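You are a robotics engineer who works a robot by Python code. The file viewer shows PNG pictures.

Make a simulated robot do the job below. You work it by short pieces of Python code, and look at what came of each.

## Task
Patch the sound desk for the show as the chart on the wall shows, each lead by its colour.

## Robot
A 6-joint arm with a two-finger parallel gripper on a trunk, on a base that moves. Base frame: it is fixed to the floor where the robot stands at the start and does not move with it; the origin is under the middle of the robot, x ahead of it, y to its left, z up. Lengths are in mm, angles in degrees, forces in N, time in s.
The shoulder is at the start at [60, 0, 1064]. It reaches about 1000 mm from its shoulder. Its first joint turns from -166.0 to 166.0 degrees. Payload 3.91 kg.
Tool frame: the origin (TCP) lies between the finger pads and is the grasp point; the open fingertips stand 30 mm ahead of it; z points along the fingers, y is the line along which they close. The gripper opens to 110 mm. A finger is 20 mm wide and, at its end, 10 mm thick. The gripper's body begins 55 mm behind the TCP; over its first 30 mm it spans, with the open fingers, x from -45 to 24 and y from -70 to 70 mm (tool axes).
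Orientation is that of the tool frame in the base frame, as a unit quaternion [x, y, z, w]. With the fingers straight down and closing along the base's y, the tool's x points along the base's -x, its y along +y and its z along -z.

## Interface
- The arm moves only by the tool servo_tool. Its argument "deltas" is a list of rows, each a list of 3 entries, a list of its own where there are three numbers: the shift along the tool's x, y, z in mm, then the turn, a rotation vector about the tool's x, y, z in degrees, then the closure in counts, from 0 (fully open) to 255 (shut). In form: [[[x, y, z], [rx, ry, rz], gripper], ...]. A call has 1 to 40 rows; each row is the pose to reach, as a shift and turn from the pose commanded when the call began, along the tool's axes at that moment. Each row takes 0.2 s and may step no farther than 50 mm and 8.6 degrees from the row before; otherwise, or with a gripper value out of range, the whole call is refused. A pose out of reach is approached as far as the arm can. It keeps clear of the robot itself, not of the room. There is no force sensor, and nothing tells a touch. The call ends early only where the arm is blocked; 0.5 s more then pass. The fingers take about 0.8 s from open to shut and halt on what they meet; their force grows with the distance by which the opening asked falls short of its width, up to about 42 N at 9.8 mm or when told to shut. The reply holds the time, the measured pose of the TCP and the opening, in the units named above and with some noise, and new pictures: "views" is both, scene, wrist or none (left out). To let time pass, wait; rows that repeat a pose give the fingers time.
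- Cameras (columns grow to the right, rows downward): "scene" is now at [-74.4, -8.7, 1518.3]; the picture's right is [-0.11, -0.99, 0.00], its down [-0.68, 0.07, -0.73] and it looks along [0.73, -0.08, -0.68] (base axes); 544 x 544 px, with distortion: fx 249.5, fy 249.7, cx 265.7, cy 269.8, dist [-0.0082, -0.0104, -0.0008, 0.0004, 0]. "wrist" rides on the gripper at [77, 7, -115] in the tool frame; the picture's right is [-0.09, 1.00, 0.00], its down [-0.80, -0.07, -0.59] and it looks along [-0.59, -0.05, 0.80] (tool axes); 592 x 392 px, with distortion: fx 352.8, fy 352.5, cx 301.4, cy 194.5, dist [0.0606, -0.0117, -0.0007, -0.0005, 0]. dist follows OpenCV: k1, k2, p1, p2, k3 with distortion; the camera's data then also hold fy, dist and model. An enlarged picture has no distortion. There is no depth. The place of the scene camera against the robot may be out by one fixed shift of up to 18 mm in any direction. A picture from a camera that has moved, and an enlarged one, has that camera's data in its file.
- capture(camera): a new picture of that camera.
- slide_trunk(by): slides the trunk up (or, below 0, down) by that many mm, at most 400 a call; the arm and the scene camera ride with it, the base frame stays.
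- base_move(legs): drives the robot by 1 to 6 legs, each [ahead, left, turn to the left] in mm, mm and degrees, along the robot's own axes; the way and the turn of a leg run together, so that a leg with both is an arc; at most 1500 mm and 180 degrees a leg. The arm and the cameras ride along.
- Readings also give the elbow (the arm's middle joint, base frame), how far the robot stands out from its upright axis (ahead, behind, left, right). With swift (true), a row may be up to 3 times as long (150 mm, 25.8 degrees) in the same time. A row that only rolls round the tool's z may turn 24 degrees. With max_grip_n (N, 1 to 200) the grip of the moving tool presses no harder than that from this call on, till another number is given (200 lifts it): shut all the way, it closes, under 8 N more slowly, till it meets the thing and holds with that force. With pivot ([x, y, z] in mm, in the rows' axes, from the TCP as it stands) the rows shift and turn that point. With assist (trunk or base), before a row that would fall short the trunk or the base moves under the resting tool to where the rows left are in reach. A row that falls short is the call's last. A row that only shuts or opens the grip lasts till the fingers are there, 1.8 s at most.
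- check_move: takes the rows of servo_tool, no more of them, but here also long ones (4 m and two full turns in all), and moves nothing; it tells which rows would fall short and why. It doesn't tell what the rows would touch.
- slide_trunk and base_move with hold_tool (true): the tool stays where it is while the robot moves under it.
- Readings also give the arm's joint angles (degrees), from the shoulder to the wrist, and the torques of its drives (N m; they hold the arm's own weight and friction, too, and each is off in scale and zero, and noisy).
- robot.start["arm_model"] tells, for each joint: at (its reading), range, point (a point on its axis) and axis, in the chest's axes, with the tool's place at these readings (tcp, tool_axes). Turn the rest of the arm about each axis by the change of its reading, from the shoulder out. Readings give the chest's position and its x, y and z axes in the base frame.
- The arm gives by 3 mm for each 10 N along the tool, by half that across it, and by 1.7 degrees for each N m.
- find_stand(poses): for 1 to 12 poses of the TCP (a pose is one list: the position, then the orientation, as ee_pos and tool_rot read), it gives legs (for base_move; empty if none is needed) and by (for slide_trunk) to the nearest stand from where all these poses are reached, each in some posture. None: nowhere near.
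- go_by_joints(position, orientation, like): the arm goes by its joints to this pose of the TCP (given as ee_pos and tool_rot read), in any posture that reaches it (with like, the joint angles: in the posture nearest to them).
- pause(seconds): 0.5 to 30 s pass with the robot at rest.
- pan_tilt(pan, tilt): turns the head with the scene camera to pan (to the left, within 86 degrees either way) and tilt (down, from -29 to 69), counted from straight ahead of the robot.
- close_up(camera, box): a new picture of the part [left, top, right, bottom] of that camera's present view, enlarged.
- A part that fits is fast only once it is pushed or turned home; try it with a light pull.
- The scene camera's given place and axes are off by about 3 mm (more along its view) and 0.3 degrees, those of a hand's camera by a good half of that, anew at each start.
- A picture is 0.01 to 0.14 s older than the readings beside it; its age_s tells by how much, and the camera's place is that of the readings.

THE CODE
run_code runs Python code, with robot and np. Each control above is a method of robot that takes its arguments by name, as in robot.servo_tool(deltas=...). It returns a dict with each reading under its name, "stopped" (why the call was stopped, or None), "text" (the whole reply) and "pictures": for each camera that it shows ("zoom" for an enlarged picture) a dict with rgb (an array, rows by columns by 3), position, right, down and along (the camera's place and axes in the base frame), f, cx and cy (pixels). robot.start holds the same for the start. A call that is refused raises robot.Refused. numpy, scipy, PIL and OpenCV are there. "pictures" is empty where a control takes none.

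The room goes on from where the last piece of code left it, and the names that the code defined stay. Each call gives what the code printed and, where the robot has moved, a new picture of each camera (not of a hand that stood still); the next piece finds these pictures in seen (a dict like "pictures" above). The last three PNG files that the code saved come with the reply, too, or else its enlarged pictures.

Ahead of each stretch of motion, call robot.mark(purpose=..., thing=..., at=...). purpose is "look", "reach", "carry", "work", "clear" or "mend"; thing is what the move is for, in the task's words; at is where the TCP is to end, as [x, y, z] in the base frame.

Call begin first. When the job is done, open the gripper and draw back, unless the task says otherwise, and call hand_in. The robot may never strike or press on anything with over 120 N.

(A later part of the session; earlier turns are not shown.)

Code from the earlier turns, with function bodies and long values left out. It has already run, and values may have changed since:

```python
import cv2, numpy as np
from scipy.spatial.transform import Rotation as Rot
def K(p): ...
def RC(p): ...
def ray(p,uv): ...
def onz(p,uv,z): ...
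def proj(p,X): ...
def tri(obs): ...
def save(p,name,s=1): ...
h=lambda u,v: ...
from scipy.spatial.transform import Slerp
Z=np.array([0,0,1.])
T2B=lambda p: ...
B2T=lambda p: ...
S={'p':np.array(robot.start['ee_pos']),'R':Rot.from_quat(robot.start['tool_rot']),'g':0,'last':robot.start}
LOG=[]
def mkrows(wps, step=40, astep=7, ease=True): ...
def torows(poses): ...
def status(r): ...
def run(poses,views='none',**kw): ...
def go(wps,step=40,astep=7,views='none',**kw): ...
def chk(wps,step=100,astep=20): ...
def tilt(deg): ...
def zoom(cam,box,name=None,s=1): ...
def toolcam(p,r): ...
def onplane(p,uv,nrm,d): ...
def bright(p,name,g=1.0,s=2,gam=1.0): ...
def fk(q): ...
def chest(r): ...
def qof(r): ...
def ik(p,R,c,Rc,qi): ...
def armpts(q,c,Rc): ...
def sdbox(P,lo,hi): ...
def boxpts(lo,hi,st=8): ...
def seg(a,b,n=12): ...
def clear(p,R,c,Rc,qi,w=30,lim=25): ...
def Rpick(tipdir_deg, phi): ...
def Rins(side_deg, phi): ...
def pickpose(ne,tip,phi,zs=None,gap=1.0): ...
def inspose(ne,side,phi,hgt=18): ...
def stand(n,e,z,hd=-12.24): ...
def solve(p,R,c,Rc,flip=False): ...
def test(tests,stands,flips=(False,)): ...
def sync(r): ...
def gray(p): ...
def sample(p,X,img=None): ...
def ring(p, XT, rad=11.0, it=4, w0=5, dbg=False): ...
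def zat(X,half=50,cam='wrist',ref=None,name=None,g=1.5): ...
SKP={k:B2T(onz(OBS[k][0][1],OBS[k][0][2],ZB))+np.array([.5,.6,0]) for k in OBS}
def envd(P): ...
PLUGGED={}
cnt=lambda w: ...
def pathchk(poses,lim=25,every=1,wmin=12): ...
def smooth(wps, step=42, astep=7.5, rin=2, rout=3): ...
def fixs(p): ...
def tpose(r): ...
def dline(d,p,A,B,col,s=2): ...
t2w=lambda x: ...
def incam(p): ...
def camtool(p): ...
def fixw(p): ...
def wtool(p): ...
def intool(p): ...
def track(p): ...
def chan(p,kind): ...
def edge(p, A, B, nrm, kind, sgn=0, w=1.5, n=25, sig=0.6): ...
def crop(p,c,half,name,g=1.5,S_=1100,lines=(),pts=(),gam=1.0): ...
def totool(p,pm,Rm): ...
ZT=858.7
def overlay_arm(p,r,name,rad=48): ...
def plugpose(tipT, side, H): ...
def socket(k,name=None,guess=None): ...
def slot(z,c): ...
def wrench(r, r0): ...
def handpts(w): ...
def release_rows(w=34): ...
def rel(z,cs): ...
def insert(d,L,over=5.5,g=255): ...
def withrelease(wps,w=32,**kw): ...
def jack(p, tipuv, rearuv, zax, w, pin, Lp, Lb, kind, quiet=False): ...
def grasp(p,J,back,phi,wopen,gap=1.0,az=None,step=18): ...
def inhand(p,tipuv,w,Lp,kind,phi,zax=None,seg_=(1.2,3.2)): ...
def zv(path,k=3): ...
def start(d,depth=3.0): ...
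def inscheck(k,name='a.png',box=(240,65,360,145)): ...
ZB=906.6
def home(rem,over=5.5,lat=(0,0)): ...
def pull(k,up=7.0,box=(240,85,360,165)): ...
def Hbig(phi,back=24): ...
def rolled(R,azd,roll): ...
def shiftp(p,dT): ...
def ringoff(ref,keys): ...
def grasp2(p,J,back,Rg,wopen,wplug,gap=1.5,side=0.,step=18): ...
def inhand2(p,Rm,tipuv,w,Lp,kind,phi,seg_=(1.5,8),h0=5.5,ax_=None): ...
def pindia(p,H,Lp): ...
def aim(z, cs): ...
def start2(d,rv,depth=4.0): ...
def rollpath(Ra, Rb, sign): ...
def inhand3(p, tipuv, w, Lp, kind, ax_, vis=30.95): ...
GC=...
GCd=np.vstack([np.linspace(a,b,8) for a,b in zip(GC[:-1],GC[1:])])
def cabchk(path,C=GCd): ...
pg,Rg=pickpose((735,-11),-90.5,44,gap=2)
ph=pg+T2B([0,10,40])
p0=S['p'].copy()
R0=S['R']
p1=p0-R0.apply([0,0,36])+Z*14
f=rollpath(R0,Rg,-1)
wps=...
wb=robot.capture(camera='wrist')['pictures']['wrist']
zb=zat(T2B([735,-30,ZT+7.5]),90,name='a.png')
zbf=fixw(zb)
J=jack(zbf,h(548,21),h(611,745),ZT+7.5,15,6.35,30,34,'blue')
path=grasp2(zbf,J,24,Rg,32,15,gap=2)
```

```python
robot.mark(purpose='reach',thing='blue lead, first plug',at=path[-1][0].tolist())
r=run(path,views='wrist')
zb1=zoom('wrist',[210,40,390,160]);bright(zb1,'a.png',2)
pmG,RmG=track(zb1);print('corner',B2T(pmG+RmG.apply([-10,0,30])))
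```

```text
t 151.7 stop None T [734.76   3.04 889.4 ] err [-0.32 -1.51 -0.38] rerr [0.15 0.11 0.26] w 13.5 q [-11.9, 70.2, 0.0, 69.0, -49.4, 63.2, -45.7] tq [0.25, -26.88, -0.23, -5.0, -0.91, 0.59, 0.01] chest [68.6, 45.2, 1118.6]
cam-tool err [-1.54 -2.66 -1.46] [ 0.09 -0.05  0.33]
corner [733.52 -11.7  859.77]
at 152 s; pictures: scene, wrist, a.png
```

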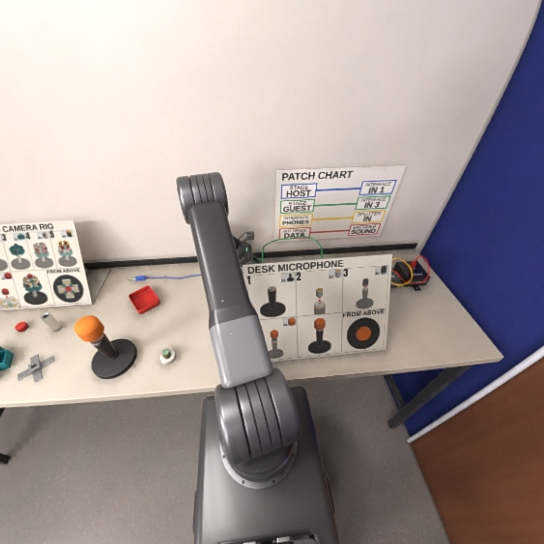

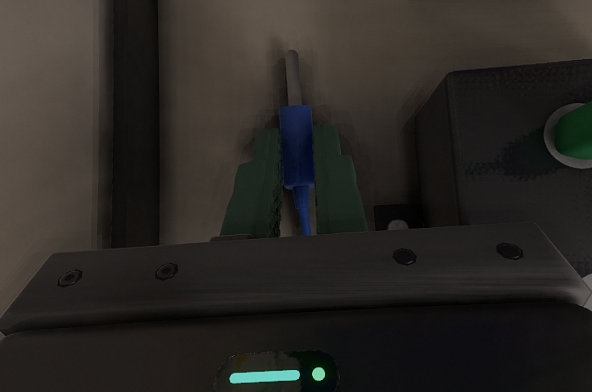

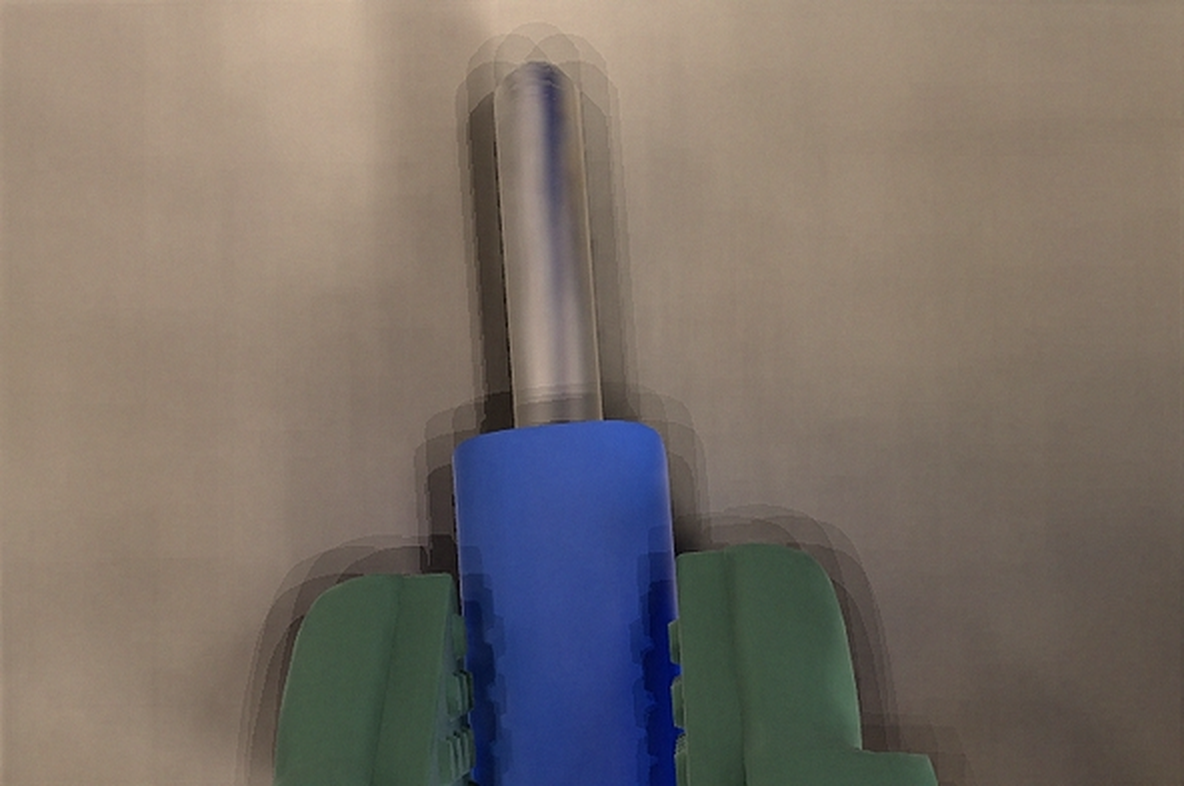

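```python
H=inhand2(zb1,RmG,h(539,62),15,30,'blue',44);ax1=H['ax'].copy()
H=inhand3(zb1,h(539,62),15,30,'blue',ax1);print(H)
pe,Re=plugpose([SKP['IN1'][0],SKP['IN1'][1],ZB+10],54,H);print(B2T(pe))
R0=S['R'];f=rollpath(R0,Re,1)
wps=[(T2B([732,32,935]),f(.0),255),(T2B([712,58,1000]),f(.2),255),(T2B([690,45,1050]),f(.55),255),(T2B([668,-25,1066]),f(.85),255),(T2B([654,-84,1040]),f(.98),255),(pe,Re,255)]
path=smooth(wps,step=36,astep=8.3);Q=pathchk(path,lim=30);cabchk(path)
print([int(np.linalg.norm(GCd-B2T(p+R.apply(H['tip'])),axis=1).min()) for p,R,g in path])
print([B2T(p+R.apply(H['tip'])).round(0).tolist() for p,R,g in path[::3]])
```

```text
W 15.000 h above corner 7.17 vislen 30.68 front [11.99 -0.09 41.21] tipvis [34.09  0.1  62.49] pitch 43.91 yaw 0.35 spread 0.022 0.015
W 15.140 h 5.56 L 30.95 front [11.34 -0.19 42.82] yaw 0.38 0.02 0.02
{'tip': array([32.96,  0.01, 63.63]), 'ax': array([0.72, 0.01, 0.69]), 'front': array([11.34, -0.19, 42.82])}
[649.44 -97.47 984.47]
roll 205.23894215668
30 rows {'finger-table': (12.7, 0), 'body-wall': (13.8, 0), 'body-stage': (15.5, 0), 'wrist-wall': (15.1, 22), 'fore-wall': (15.1, 22)}
 qend [ -2.  61.  69. -35.  84. 142.] min [-17.  55.  65. -49.  65. -47.] max [ -2.  69.  69. -33.  92. 142.] maxstep [2. 2. 1. 2. 3. 8.] min|q5| 65.0
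[('b', 48), ('b', 53), ('f', 54), ('f', 48), ('f', 42), ('f', 40), ('f', 40), ('f', 40), ('f', 41), ('f', 44), ('f', 47), ('f', 50), ('f', 52), ('f', 53), ('f', 55), ('f', 55), ('f', 54), ('f', 52), ('f', 50), ('f', 47), ('f', 46), ('f', 47), ('f', 52), ('f', 60), ('f', 72), ('f', 81), ('b', 71), ('b', 49), ('c', 36), ('b', 27)]
[107, 85, 60, 44, 31, 22, 16, 12, 10, 12, 16, 20, 23, 26, 29, 32, 32, 31, 28, 25, 24, 26, 33, 43, 60, 81, 99, 108, 114, 117]
[[734.0, -57.0, 877.0], [717.0, -22.0, 939.0], [688.0, -3.0, 969.0], [668.0, 4.0, 987.0], [654.0, 12.0, 998.0], [646.0, 18.0, 1001.0], [642.0, 10.0, 1002.0], [642.0, -18.0, 1002.0], [641.0, -64.0, 994.0], [637.0, -111.0, 943.0]]
at 152 s; pictures: none, as the robot has not moved
```

```python
wps=[(T2B([732,42,935]),f(.0),255),(T2B([712,80,1005]),f(.2),255),(T2B([684,58,1058]),f(.55),255),(T2B([662,-22,1070]),f(.85),255),(T2B([652,-84,1042]),f(.98),255),(pe,Re,255)]
path=smooth(wps,step=36,astep=8.3);Q=pathchk(path,lim=30);cabchk(path)
dd=[int(np.linalg.norm(GCd-B2T(p+R.apply(H['tip'])),axis=1).min()) for p,R,g in path];print(dd)
print([B2T(p+R.apply(H['tip'])).round(0).tolist() for p,R,g in path[::3]])
```

```text
31 rows {'finger-table': (11.4, 0), 'body-wall': (13.7, 0), 'body-stage': (14.2, 0), 'wrist-wall': (19.9, 27), 'fore-wall': (19.9, 27)}
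 qend [ -2.  61.  69. -35.  84. 142.] min [-19.  54.  65. -49.  65. -47.] max [ -2.  69.  69. -33.  92. 142.] maxstep [2. 2. 1. 2. 3. 8.] min|q5| 65.0
[('b', 50), ('b', 57), ('f', 64), ('f', 59), ('f', 57), ('f', 59), ('f', 61), ('f', 62), ('f', 62), ('f', 64), ('f', 65), ('f', 67), ('f', 69), ('f', 70), ('f', 70), ('f', 70), ('f', 68), ('f', 65), ('f', 62), ('f', 59), ('f', 54), ('f', 52), ('f', 52), ('f', 57), ('f', 65), ('f', 77), ('f', 83), ('b', 71), ('b', 49), ('c', 36), ('b', 27)]
[108, 89, 63, 47, 36, 31, 31, 31, 31, 33, 35, 38, 41, 44, 46, 48, 48, 47, 44, 39, 35, 32, 32, 37, 47, 64, 83, 100, 108, 114, 117]
[[734.0, -56.0, 876.0], [719.0, -10.0, 935.0], [691.0, 17.0, 971.0], [670.0, 24.0, 992.0], [653.0, 29.0, 1005.0], [641.0, 31.0, 1009.0], [635.0, 23.0, 1009.0], [635.0, -4.0, 1007.0], [636.0, -44.0, 1003.0], [636.0, -105.0, 968.0], [636.0, -116.0, 917.0]]
at 152 s; pictures: none, as the robot has not moved
```

```python
robot.mark(purpose='carry',thing='blue lead, first plug to INTERFACE IN 1',at=pe.tolist())
r=run(path,views='wrist')
wb=robot.capture(camera='wrist')['pictures']['wrist'];bright(wb,'w.png',1.5)
zb2=zoom('wrist',[210,40,390,160]);bright(zb2,'a.png',2)
zs_=zoom('scene',[110,190,350,320],'s.png',2)
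```

```text
t 158.3 stop None T [648.73 -99.94 983.8 ] err [-0.71 -2.46 -0.67] rerr [-0.18  0.02  0.32] w 13.8 q [-1.4, 61.0, 0.0, 69.6, -35.3, 83.1, 142.2] tq [0.43, -25.07, -0.19, -5.35, -1.05, 0.64, 0.01] chest [68.2, 44.3, 1118.8]
at 158 s; pictures: scene, wrist, w.png, a.png, s.png
```

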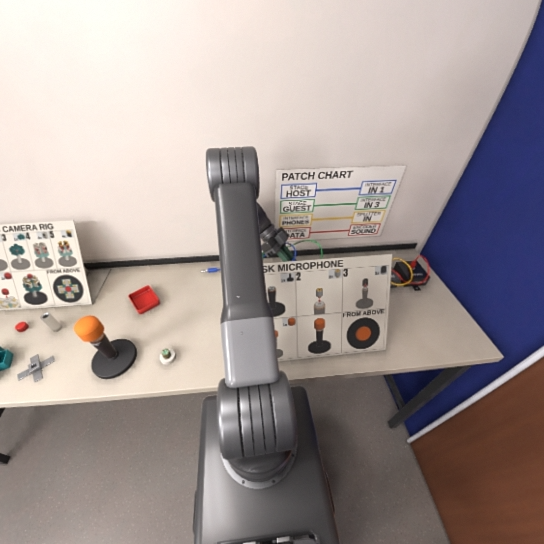

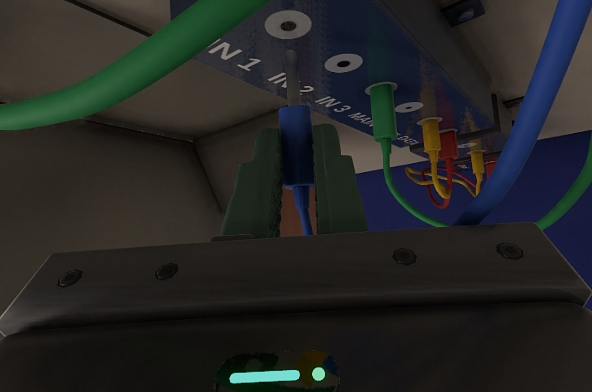

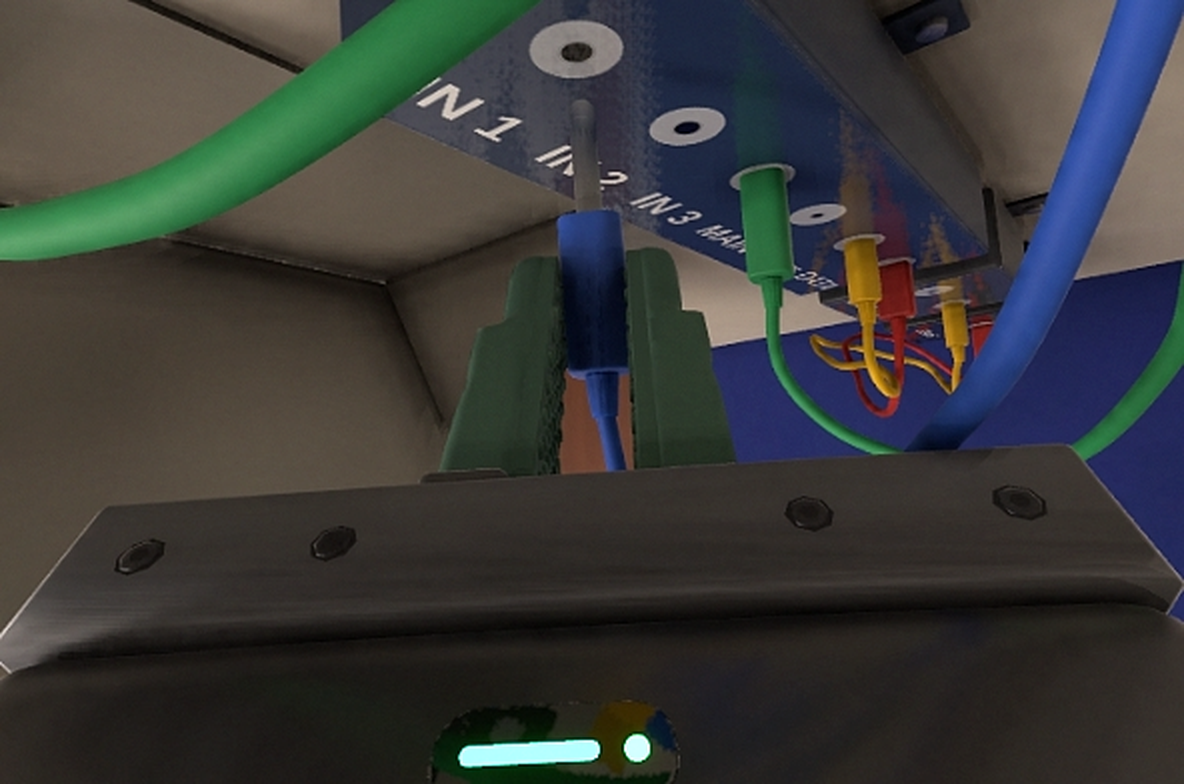

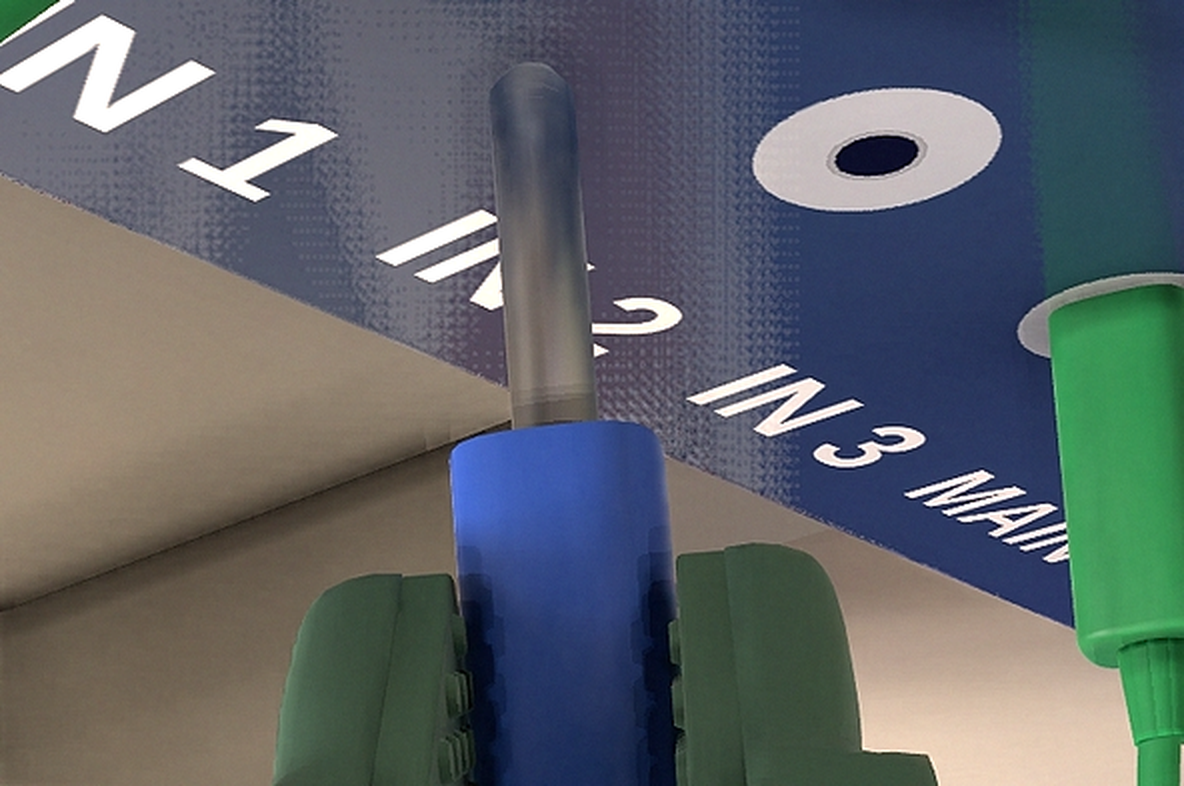

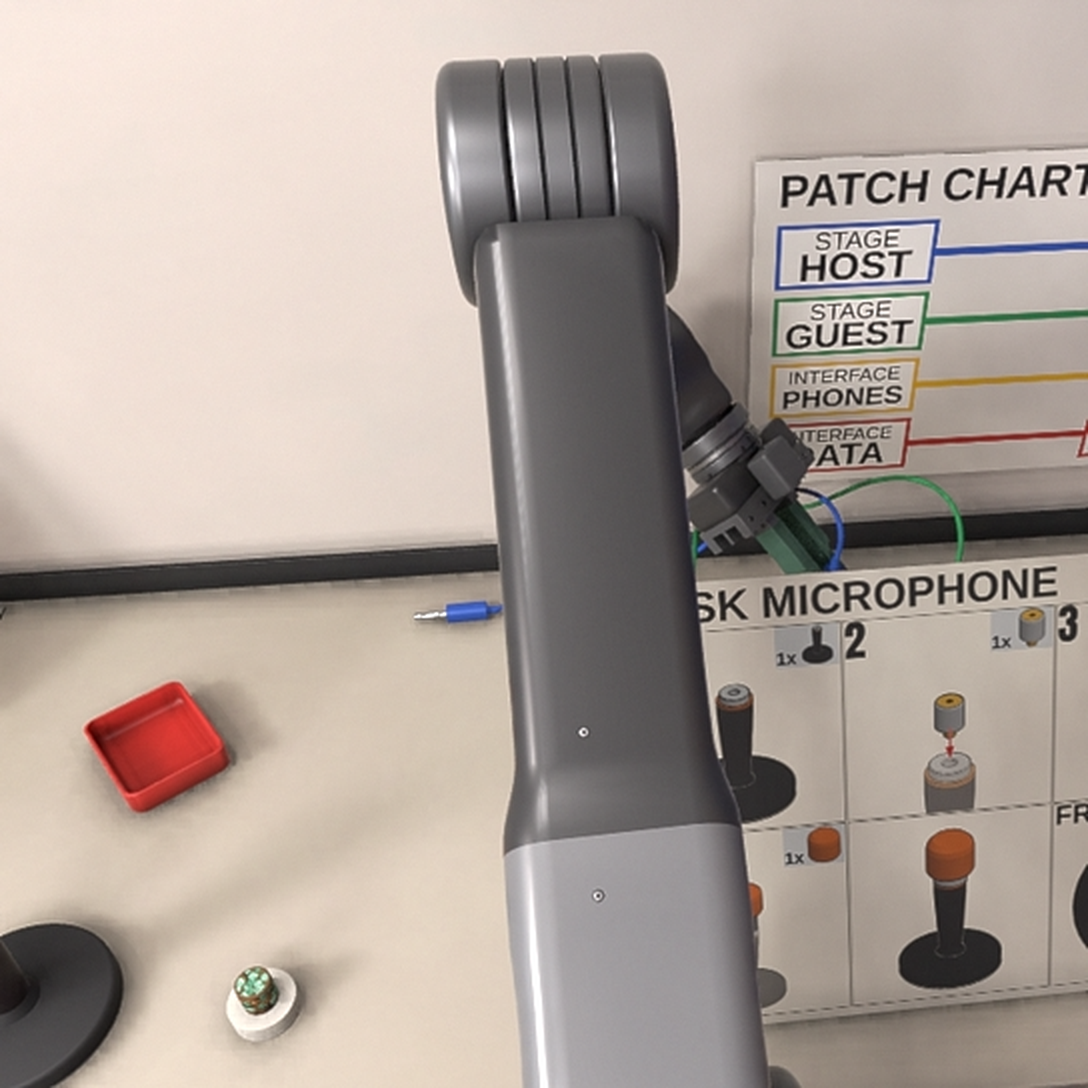

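```python
H=inhand3(zb2,h(531,62),15,30,'blue',ax1);print(H)
z,c,cs=socket('IN1',name='a.png');rfree=LOG[-1]
d,rv=aim(z,cs)
print('blue L',[B2T(onz(fixs(zs_),h(*uv),ZT+7.5)).round(1) for uv in[(415,616),(447,613),(488,609)]])
```

```text
W 15.180 h 5.94 L 30.95 front [11.49 -0.33 42.45] yaw -0.42 0.04 0.03
{'tip': array([33.1 , -0.55, 63.25]), 'ax': array([ 0.72, -0.01,  0.69]), 'front': array([11.49, -0.33, 42.45])}
IN1 on plane [ 634.62 -116.04  906.6 ] rad 11.100 rms 0.051 n 180 by size [ 634.71 -115.94  906.69]
delta [  2.19   3.57 -10.45] turn [-0.31 -0.57  0.  ]
blue L [array([743.3, 241.1, 866.2]), array([744.2, 212.2, 866.2]), array([745.6, 175. , 866.2])]
at 158 s; pictures: a.png
```

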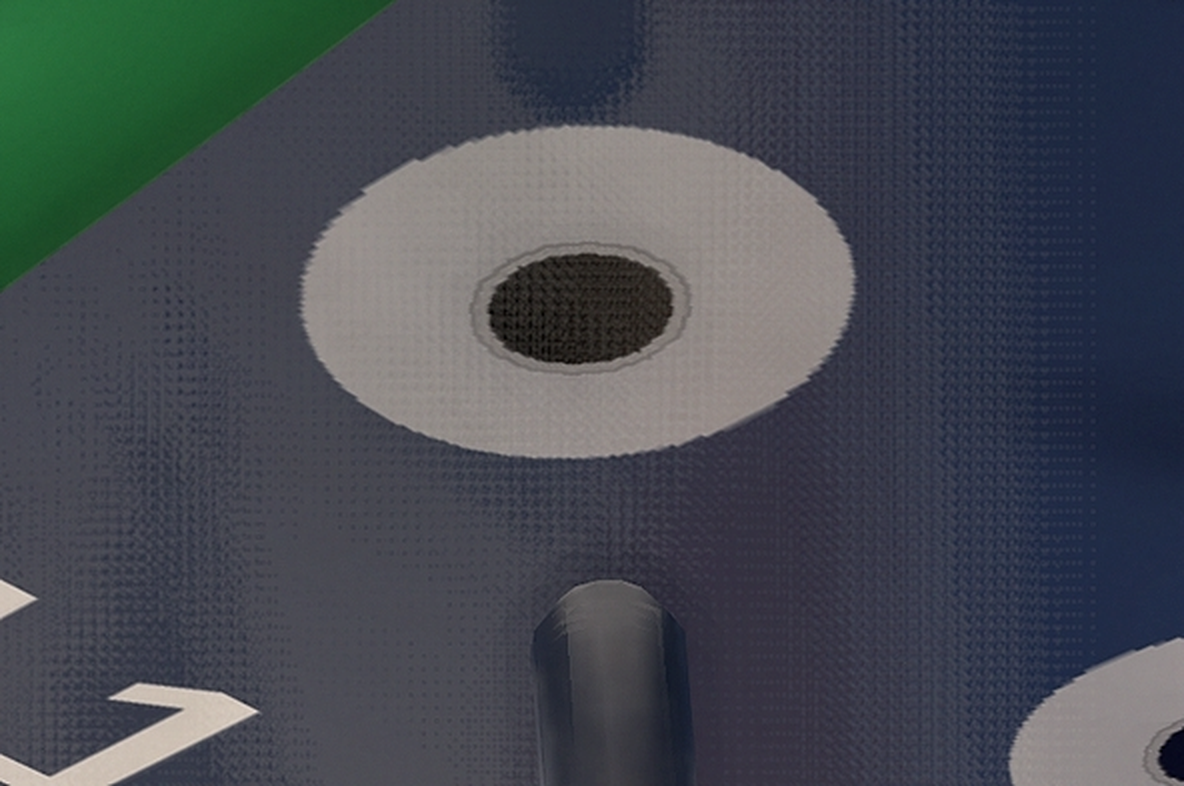

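```python
robot.mark(purpose='carry',thing='blue lead, first plug into INTERFACE IN 1',at=(S['p']+T2B([d[0],d[1],d[2]-4.5])).tolist())
r=start2(d,rv,4.5)
zt=zoom('wrist',(235,20,355,100));bright(zt,'a.png',2);print(wrench(S['last'],rfree))
try: inscheck('IN1',box=(235,20,355,100))
except Exception as ex: print(ex)
```

```text
t 159.8 stop None T [649.89 -97.23 969.1 ] err [-1.07 -3.69 -0.46] rerr [-0.14  0.31 -0.12] w 13.5 q [-1.7, 62.6, 0.0, 69.1, -35.3, 82.5, 143.7] tq [-1.04, -25.36, 0.17, -5.44, -0.61, 0.04, -0.04] chest [67.9, 44.1, 1118.7]
[ 0.09 -2.78 -0.56]
IN1 on plane [ 637.4  -115.11  906.6 ] rad 10.991 rms 0.050 n 101 by size [ 636.49 -116.23  905.82]
cam-tool err [-0.9  -4.94 -0.13] [-0.24  0.27 -0.22]
ring(by size) - tip [0.24 0.56 4.01] force [ 0.09 -2.78 -0.56]
at 160 s; pictures: scene, wrist, a.png
```

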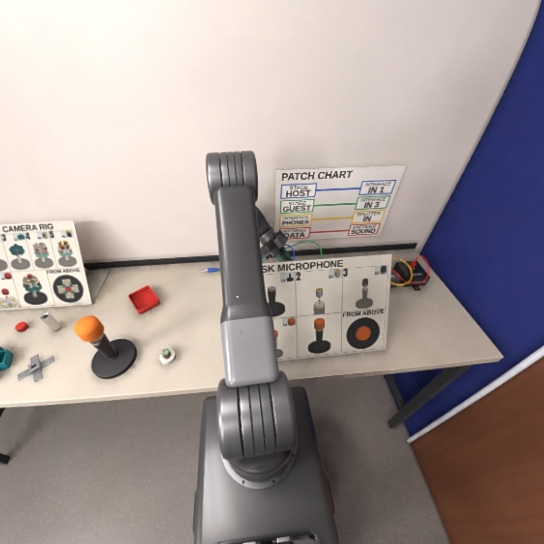

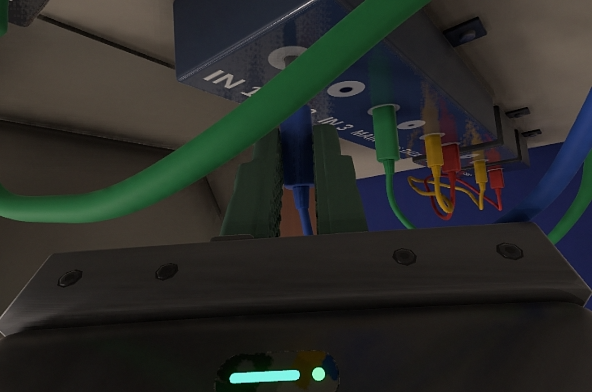

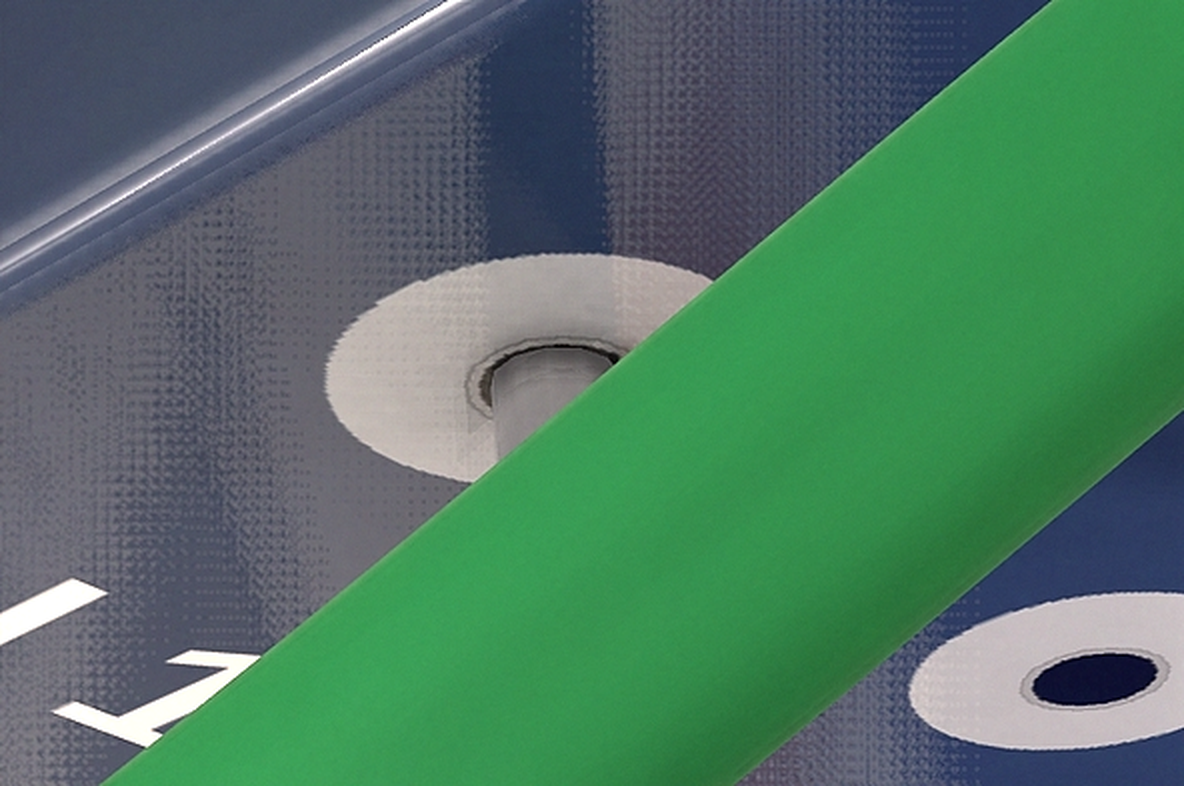

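```python
robot.mark(purpose='work',thing='press blue plug home in INTERFACE IN 1',at=(S['p']-Z*31).tolist())
r=home(25.6,5.5,lat=(0,0))
zt=zoom('wrist',(240,65,360,145));bright(zt,'a.png',2);print(wrench(S['last'],rfree))
try: inscheck('IN1',box=(240,65,360,145))
except Exception as ex: print(ex)
```

```text
t 161.4 stop None T [649.8  -97.76 943.5 ] err [-1.16 -4.22  5.04] rerr [-0.41  0.71 -0.11] w 13.5 q [-1.7, 65.5, 0.0, 68.4, -35.6, 81.2, 145.0] tq [-2.41, -20.36, 0.0, -5.43, 0.61, -2.15, -0.06] chest [66.7, 44.2, 1117.7]
[-4.2  -4.11 10.31]
IN1 on plane [ 636.29 -115.63  906.6 ] rad 11.029 rms 0.077 n 130 by size [ 635.73 -116.31  906.28]
cam-tool err [-1.85 -5.17  4.78] [-0.51  0.62 -0.3 ]
ring(by size) - tip [ 0.86  1.   30.47] force [-4.2  -4.11 10.31]
at 161 s; pictures: scene, wrist, a.png
```

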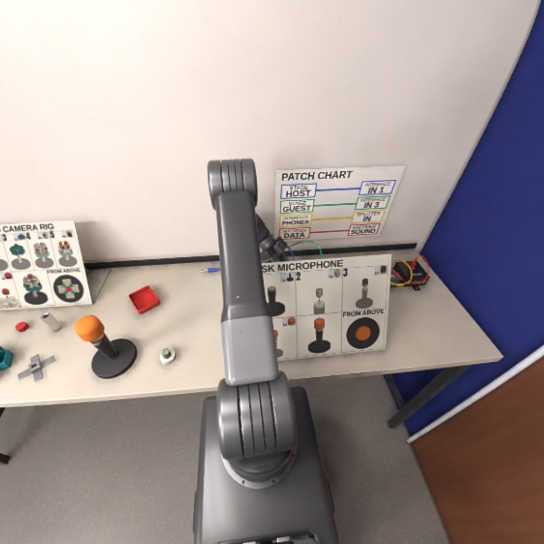

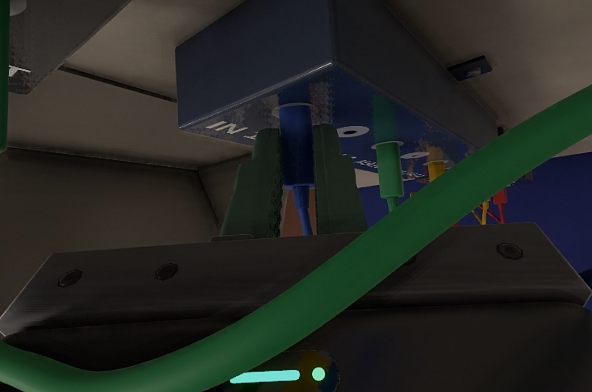

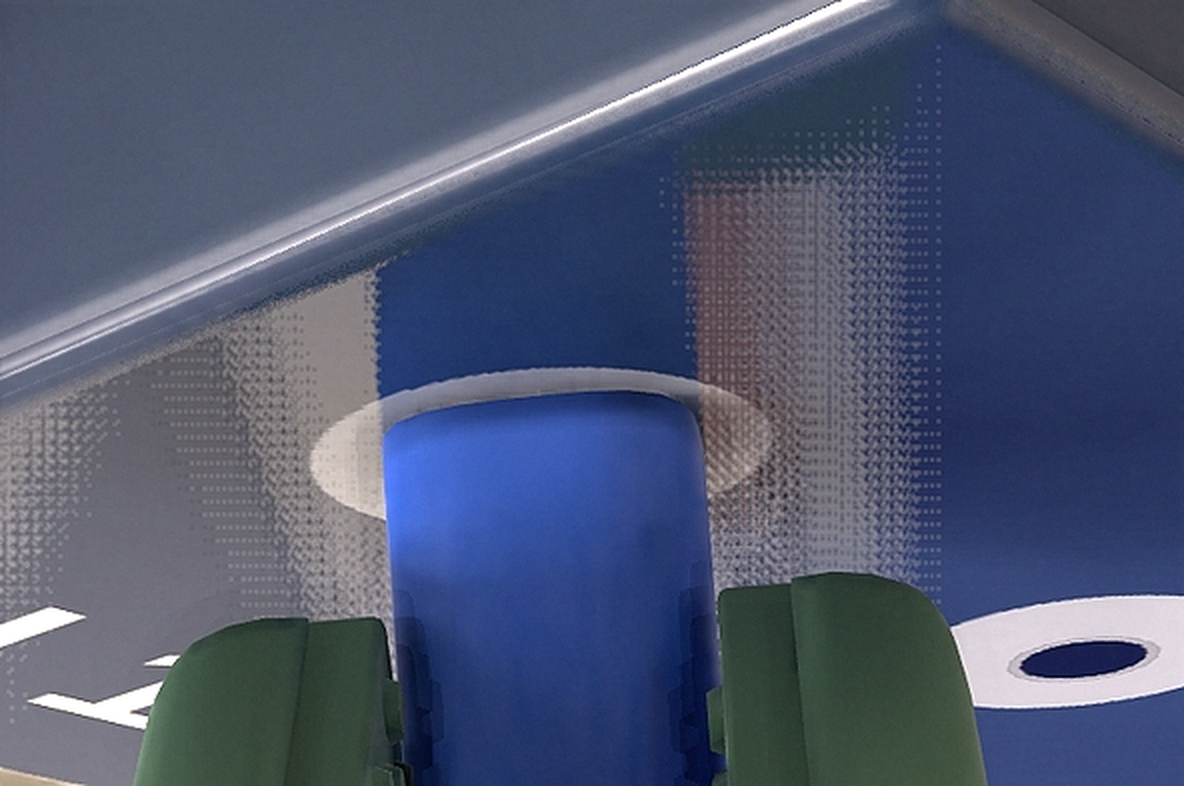

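```python
robot.mark(purpose='work',thing='light pull on blue plug in INTERFACE IN 1',at=(S['p']+Z*6.8).tolist())
pull('IN1',6.8,box=(240,65,360,145));PLUGGED['IN1']=(SKP['IN1'],52)
wI=robot.capture(camera='wrist')['pictures']['wrist'];bright(wI,'w.png',1.8)
zs_=zoom('scene',[190,210,330,300],'s.png',2)
```

```text
t 162.1 stop None T [649.67 -98.1  943.7 ] err [-1.29 -4.56 -1.56] rerr [ 0.02  0.49 -0.22] w 13.5 q [-1.6, 65.1, 0.0, 68.8, -35.4, 80.8, 144.8] tq [-1.23, -27.56, -0.2, -6.9, -1.21, 0.1, -0.01] chest [68.8, 43.5, 1117.3]
IN1 on plane [ 634.38 -116.56  906.6 ] rad 11.211 rms 0.067 n 131 by size [ 635.5  -115.21  907.25]
cam-tool err [-2.18 -4.39 -0.93] [-0.17  0.57 -0.3 ]
ring(by size) - tip [ 0.9   0.92 30.48] force [-2.23 -2.46 -3.95]
at 162 s; pictures: scene, wrist, a.png, w.png, s.png
```

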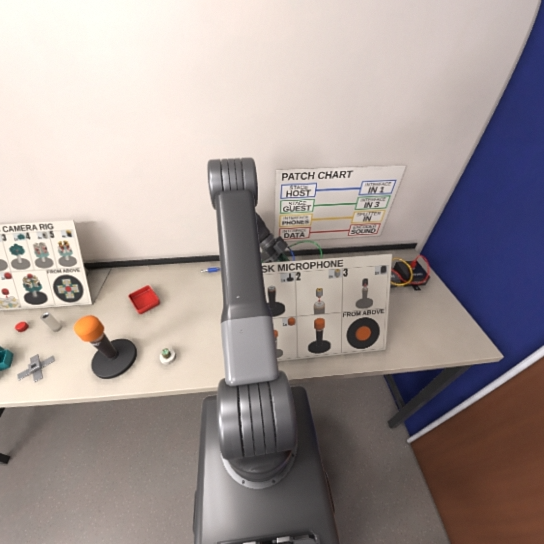

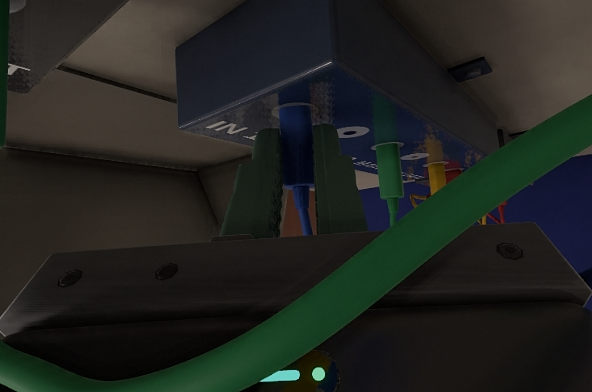

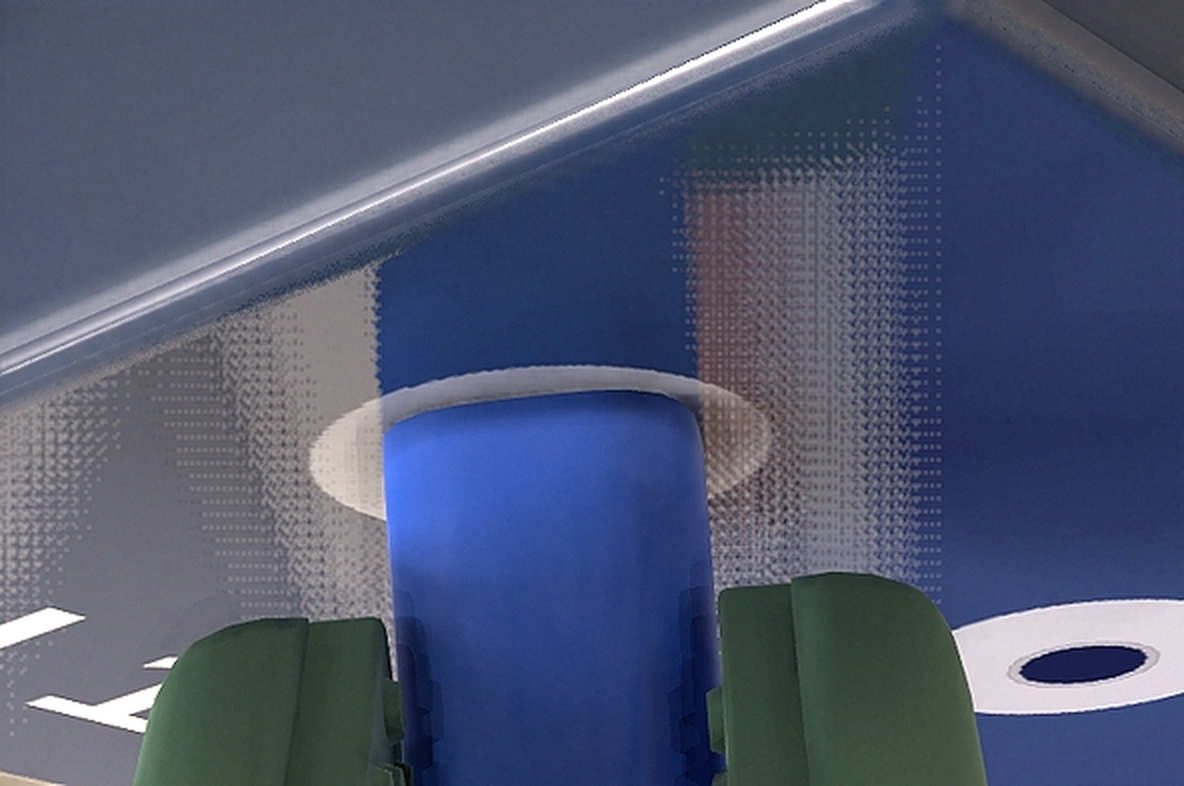

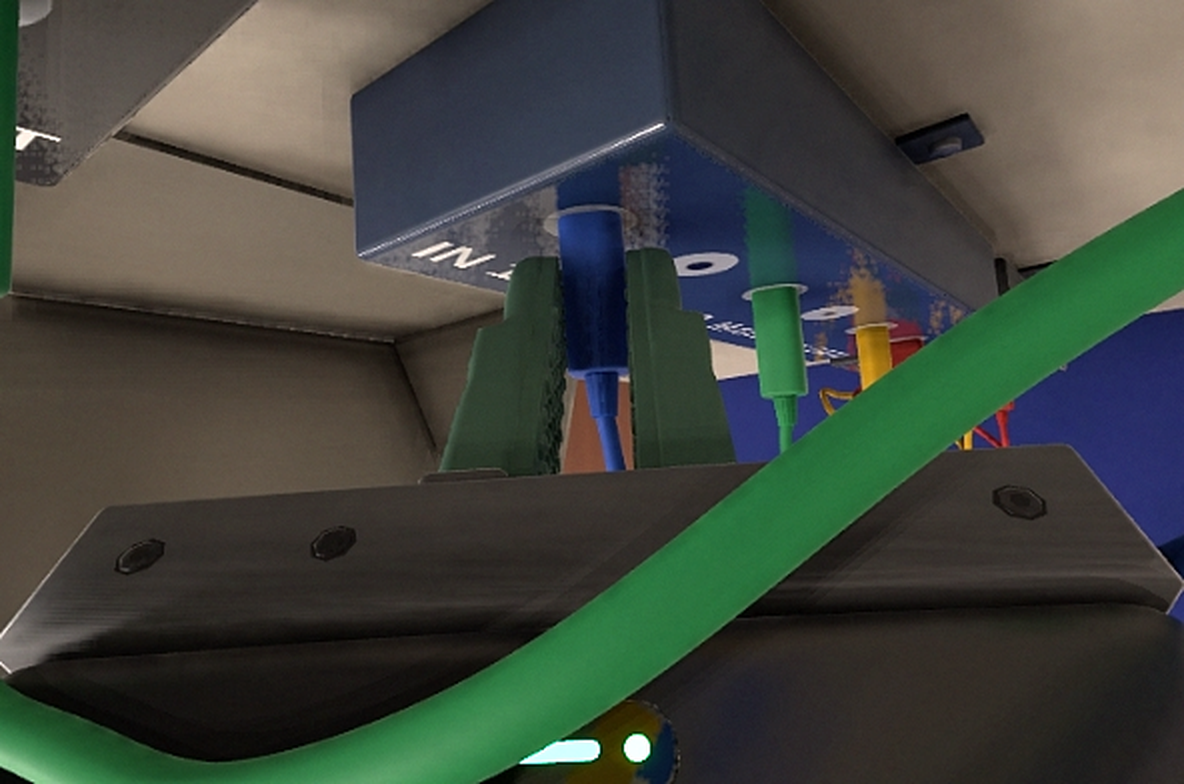

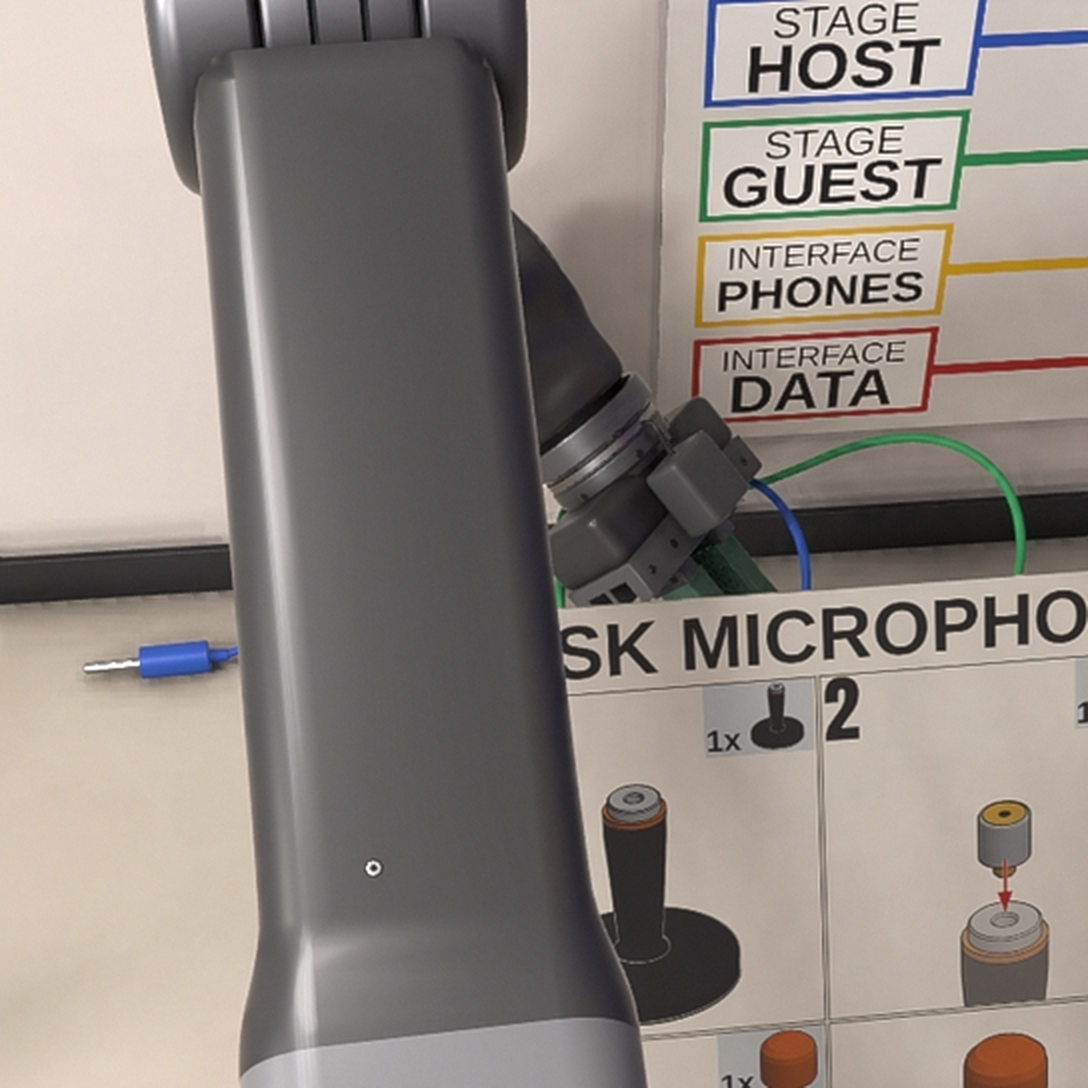

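```python
zL=zoom('scene',[195,255,231,285],'s.png',2)
print('blue L',[B2T(onz(fixs(zs_),h(*uv),ZT+7.5)).round(1) for uv in[(84,668),(140,663),(208,657)]])
c_,Rc_=chest(S['last'])
def pick2(ne,az,phi,roll,gap):
    R=rolled(Rpick(az,phi),az,roll);return T2B([ne[0],ne[1],ZT+gap])-R.apply([-10,0,30]),R
for phi in(36,40):
  for az,ro in((92,0),(88,0),(85,0),(88,3),(88,-3),(90,-5),(86,-3)):
    p_,R_=pick2((745,188),az,phi,ro,2.5);q=solve(p_,R_,c_,Rc_);q,o=clear(p_,R_,c_,Rc_,q,w=30,lim=35);print(phi,az,ro,q.round(0),o)
  for az in(80,90,100):
    p_,R_=plugpose([SKP['HOST'][0],SKP['HOST'][1],ZB-30],az,Hbig(phi));q=solve(p_,R_,c_,Rc_);q,o=clear(p_,R_,c_,Rc_,q,w=15,lim=35);print('   ',az,q.round(0),o)
```

```text
blue L [array([743.2, 241.4, 866.2]), array([743.9, 212. , 866.2]), array([744.7, 176.2, 866.2])]
36 92 0 [-5. 67. 56. 41. 63. 71.] {'finger-wall': 29.2, 'finger-table': 2.5, 'body-wall': 1.4, 'cam-wall': 34.1, 'wrist-wall': 8.4, 'fore-wall': -9.9}
36 88 0 [-5. 66. 57. 43. 60. 73.] {'finger-wall': 30.5, 'finger-table': 2.5, 'body-wall': 6.6, 'wrist-wall': 16.8, 'fore-wall': -2.1}
36 85 0 [-5. 66. 59. 43. 57. 75.] {'finger-wall': 31.1, 'finger-table': 2.5, 'body-wall': 7.9, 'wrist-wall': 21.5, 'fore-wall': 3.7}
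36 88 3 [-5. 67. 55. 41. 63. 76.] {'finger-wall': 28.8, 'finger-table': 1.2, 'body-wall': 0.3, 'cam-wall': 25.6, 'wrist-wall': 7.3, 'fore-wall': -11.0}
36 88 -3 [-5. 65. 60. 44. 56. 70.] {'finger-wall': 31.9, 'finger-table': 1.2, 'body-wall': 10.6, 'wrist-wall': 24.1, 'fore-wall': 6.6}
36 90 -5 [-5. 65. 60. 44. 56. 67.] {'finger-wall': 32.1, 'finger-table': 0.3, 'body-wall': 10.6, 'wrist-wall': 25.9, 'fore-wall': 8.4}
36 86 -3 [-5. 65. 61. 45. 55. 71.] {'finger-wall': 32.4, 'finger-table': 1.2, 'body-wall': 12.2, 'wrist-wall': 27.2, 'fore-wall': 10.5}
    80 [-23.  64.  78. -44.  78. 149.] {'finger-stage': 5.8}
    90 [-24.  62.  85. -51.  71. 149.] {'finger-stage': 5.8}
    100 [-24.  60.  92. -61.  65. 150.] {'finger-stage': 5.8}
40 92 0 [-3. 68. 55. 45. 65. 68.] {'finger-wall': 28.9, 'finger-table': 2.5, 'body-wall': 1.0, 'cam-wall': 33.4, 'wrist-wall': 7.7, 'fore-wall': -13.9}
40 88 0 [-3. 67. 57. 47. 62. 70.] {'finger-wall': 30.5, 'finger-table': 2.5, 'body-wall': 6.8, 'wrist-wall': 17.0, 'fore-wall': -5.5}
40 85 0 [-3. 66. 58. 48. 59. 71.] {'finger-wall': 31.3, 'finger-table': 2.5, 'body-wall': 8.3, 'body-stage': 33.0, 'wrist-wall': 22.1, 'fore-wall': 0.8}
40 88 3 [-3. 68. 55. 45. 65. 73.] {'finger-wall': 28.9, 'finger-table': 1.2, 'body-wall': 0.7, 'cam-wall': 25.9, 'wrist-wall': 8.0, 'fore-wall': -13.8}
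40 88 -3 [-3. 66. 59. 48. 59. 66.] {'finger-wall': 31.8, 'finger-table': 1.2, 'body-wall': 10.4, 'body-stage': 33.2, 'wrist-wall': 23.9, 'fore-wall': 2.7}
40 90 -5 [-3. 66. 59. 48. 58. 63.] {'finger-wall': 32.0, 'finger-table': 0.3, 'body-wall': 10.2, 'body-stage': 33.6, 'wrist-wall': 25.1, 'fore-wall': 3.8}
40 86 -3 [-3. 66. 60. 49. 57. 67.] {'finger-wall': 32.5, 'finger-table': 1.2, 'body-wall': 12.4, 'body-stage': 31.0, 'wrist-wall': 27.4, 'fore-wall': 6.9}
    80 [-22.  63.  79. -42.  75. 147.] {'finger-stage': 6.7}
    90 [-23.  60.  86. -49.  68. 147.] {'finger-stage': 6.7}
    100 [-23.  58.  93. -58.  61. 148.] {'finger-stage': 6.7}
at 162 s; pictures: s.png
```

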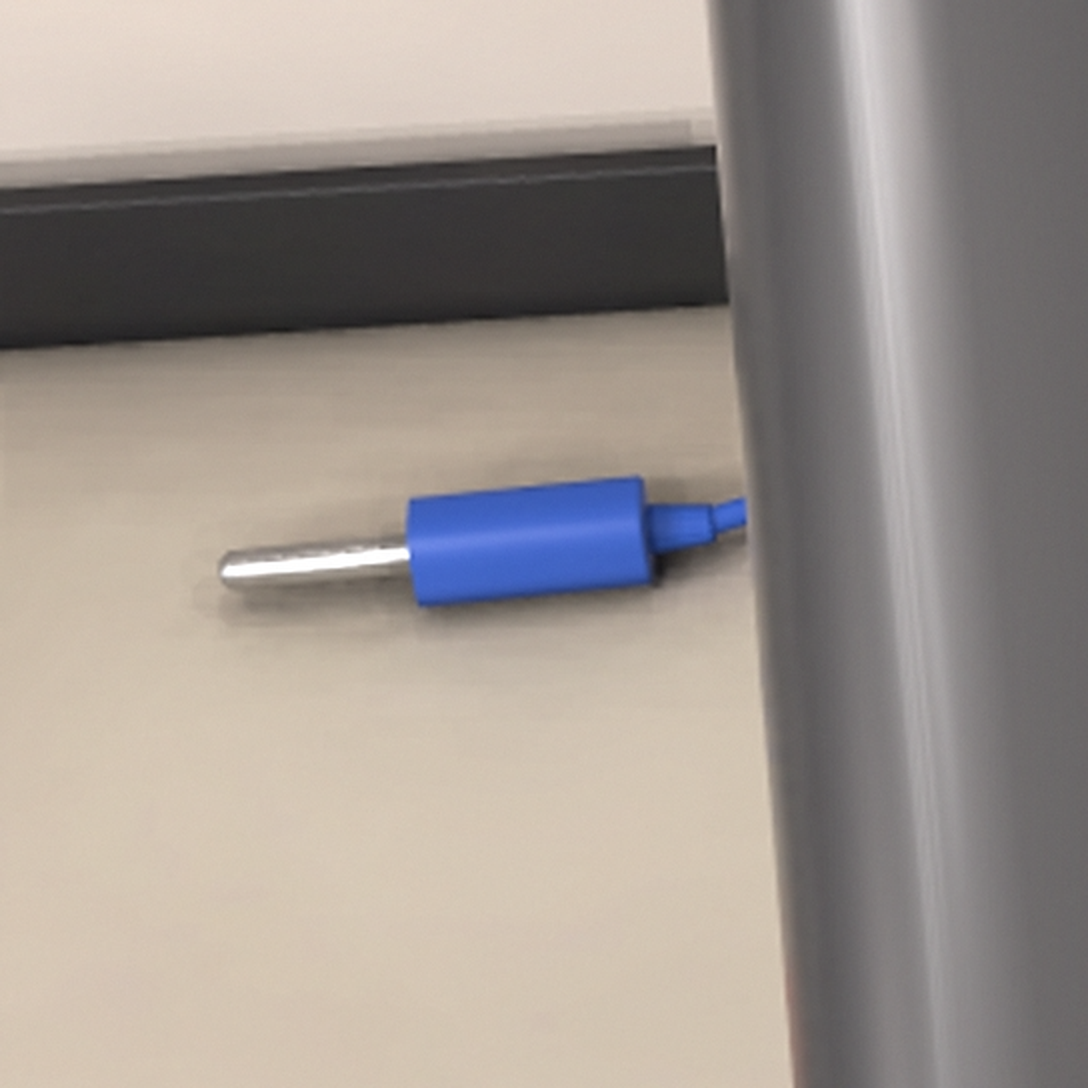

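```python
pg,Rg=pick2((745,188),81,36,-4,3.2);ph=pg+T2B([-2,-4,42])
p0=S['p'].copy();R0=S['R'];sl=Slerp([0,1],Rot.concatenate([R0,Rg]))
f=lambda t:sl([t])[0]
a=np.radians(58);rad=T2B([np.cos(a),np.sin(a),0])
BC=np.array([(636,-115,958),(638,-115,985),(655,-118,1003),(685,-110,1005),(715,-85,998),(740,-50,990),(748,0,965),(750,50,920),(749,100,880),(747,140,867),(745,162,866)],float)
BCd=np.vstack([np.linspace(a_,b_,8) for a_,b_ in zip(BC[:-1],BC[1:])])
wps=[(p0+rad*22+Z*34,f(.04),cnt(32)),(p0+rad*34+Z*85,f(.14),cnt(32)),(T2B([676,-10,1062]),f(.38),cnt(32)),(T2B([705,90,1035]),f(.72),cnt(32)),(T2B([732,152,975]),f(.95),cnt(32)),(ph,Rg,cnt(32))]
path=withrelease(wps,32,step=40,astep=8.3);Q=pathchk(path,lim=35);cabchk(path);cabchk(path,BCd)
print([B2T(p).round(0).tolist() for p,R,g in path])
q,o=clear(pg,Rg,c_,Rc_,Q[-1],w=32,lim=35);print(q.round(0),o);cabchk([(pg,Rg,cnt(32))],BCd)
```

```text
16 rows {'finger-iface': (10.5, 0), 'finger-plugGUEST': (30.4, 0), 'finger-plugIN1': (2.9, 0), 'body-plugGUEST': (6.7, 0), 'cam-wall': (21.4, 2), 'wrist-wall': (14.6, 2), 'fore-wall': (14.6, 2), 'body-wall': (18.1, 15)}
 qend [-5. 59. 65. 45. 52. 75.] min [ -5.  45.  65. -35.  52.  75.] max [ -2.  65.  69.  45.  82. 145.] maxstep [ 1.  5.  1. 10.  4. 10.] min|q5| 52.0
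[('b', 0), ('b', 2), ('b', 17), ('f', 47), ('f', 52), ('f', 47), ('f', 46), ('f', 46), ('f', 54), ('f', 78), ('f', 106), ('b', 103), ('b', 92), ('b', 87), ('b', 82), ('b', 80)]
[('b', 0), ('b', 2), ('b', 8), ('f', 10), ('f', 23), ('f', 45), ('f', 62), ('f', 69), ('f', 72), ('f', 77), ('f', 86), ('f', 89), ('f', 83), ('f', 64), ('f', 51), ('f', 45)]
[[651.0, -94.0, 945.0], [655.0, -87.0, 955.0], [662.0, -76.0, 977.0], [667.0, -69.0, 1015.0], [671.0, -57.0, 1041.0], [673.0, -36.0, 1056.0], [676.0, -11.0, 1062.0], [681.0, 14.0, 1060.0], [689.0, 42.0, 1053.0], [698.0, 70.0, 1043.0], [707.0, 96.0, 1032.0], [719.0, 122.0, 1010.0], [730.0, 146.0, 982.0], [736.0, 162.0, 959.0], [738.0, 171.0, 943.0], [739.0, 175.0, 934.0]]
[-5. 64. 63. 47. 50. 72.] {'finger-wall': 33.1, 'finger-table': 1.4, 'body-wall': 16.1, 'body-stage': 33.6, 'fore-wall': 23.1}
[('f', 21)]
at 162 s; pictures: none, as the robot has not moved
```

```python
robot.mark(purpose='clear',thing='let go of blue plug in INTERFACE IN 1',at=path[4][0].tolist())
r=run(path[:5],views='both')
bright(r['pictures']['wrist'],'w.png',1.6);zs_=zoom('scene',[190,200,330,300],'s.png',2)
```

```text
t 164.0 stop None T [ 671.58  -59.98 1040.7 ] err [ 0.66 -2.95  0.14] rerr [ 0.03 -0.22 -0.02] w 31.8 q [-2.6, 52.6, 0.0, 67.5, -24.2, 80.2, 131.4] tq [0.22, -24.23, -0.16, -6.79, -1.03, 0.46, 0.03] chest [68.9, 43.8, 1117.5]
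at 164 s; pictures: scene, wrist, w.png, s.png
```

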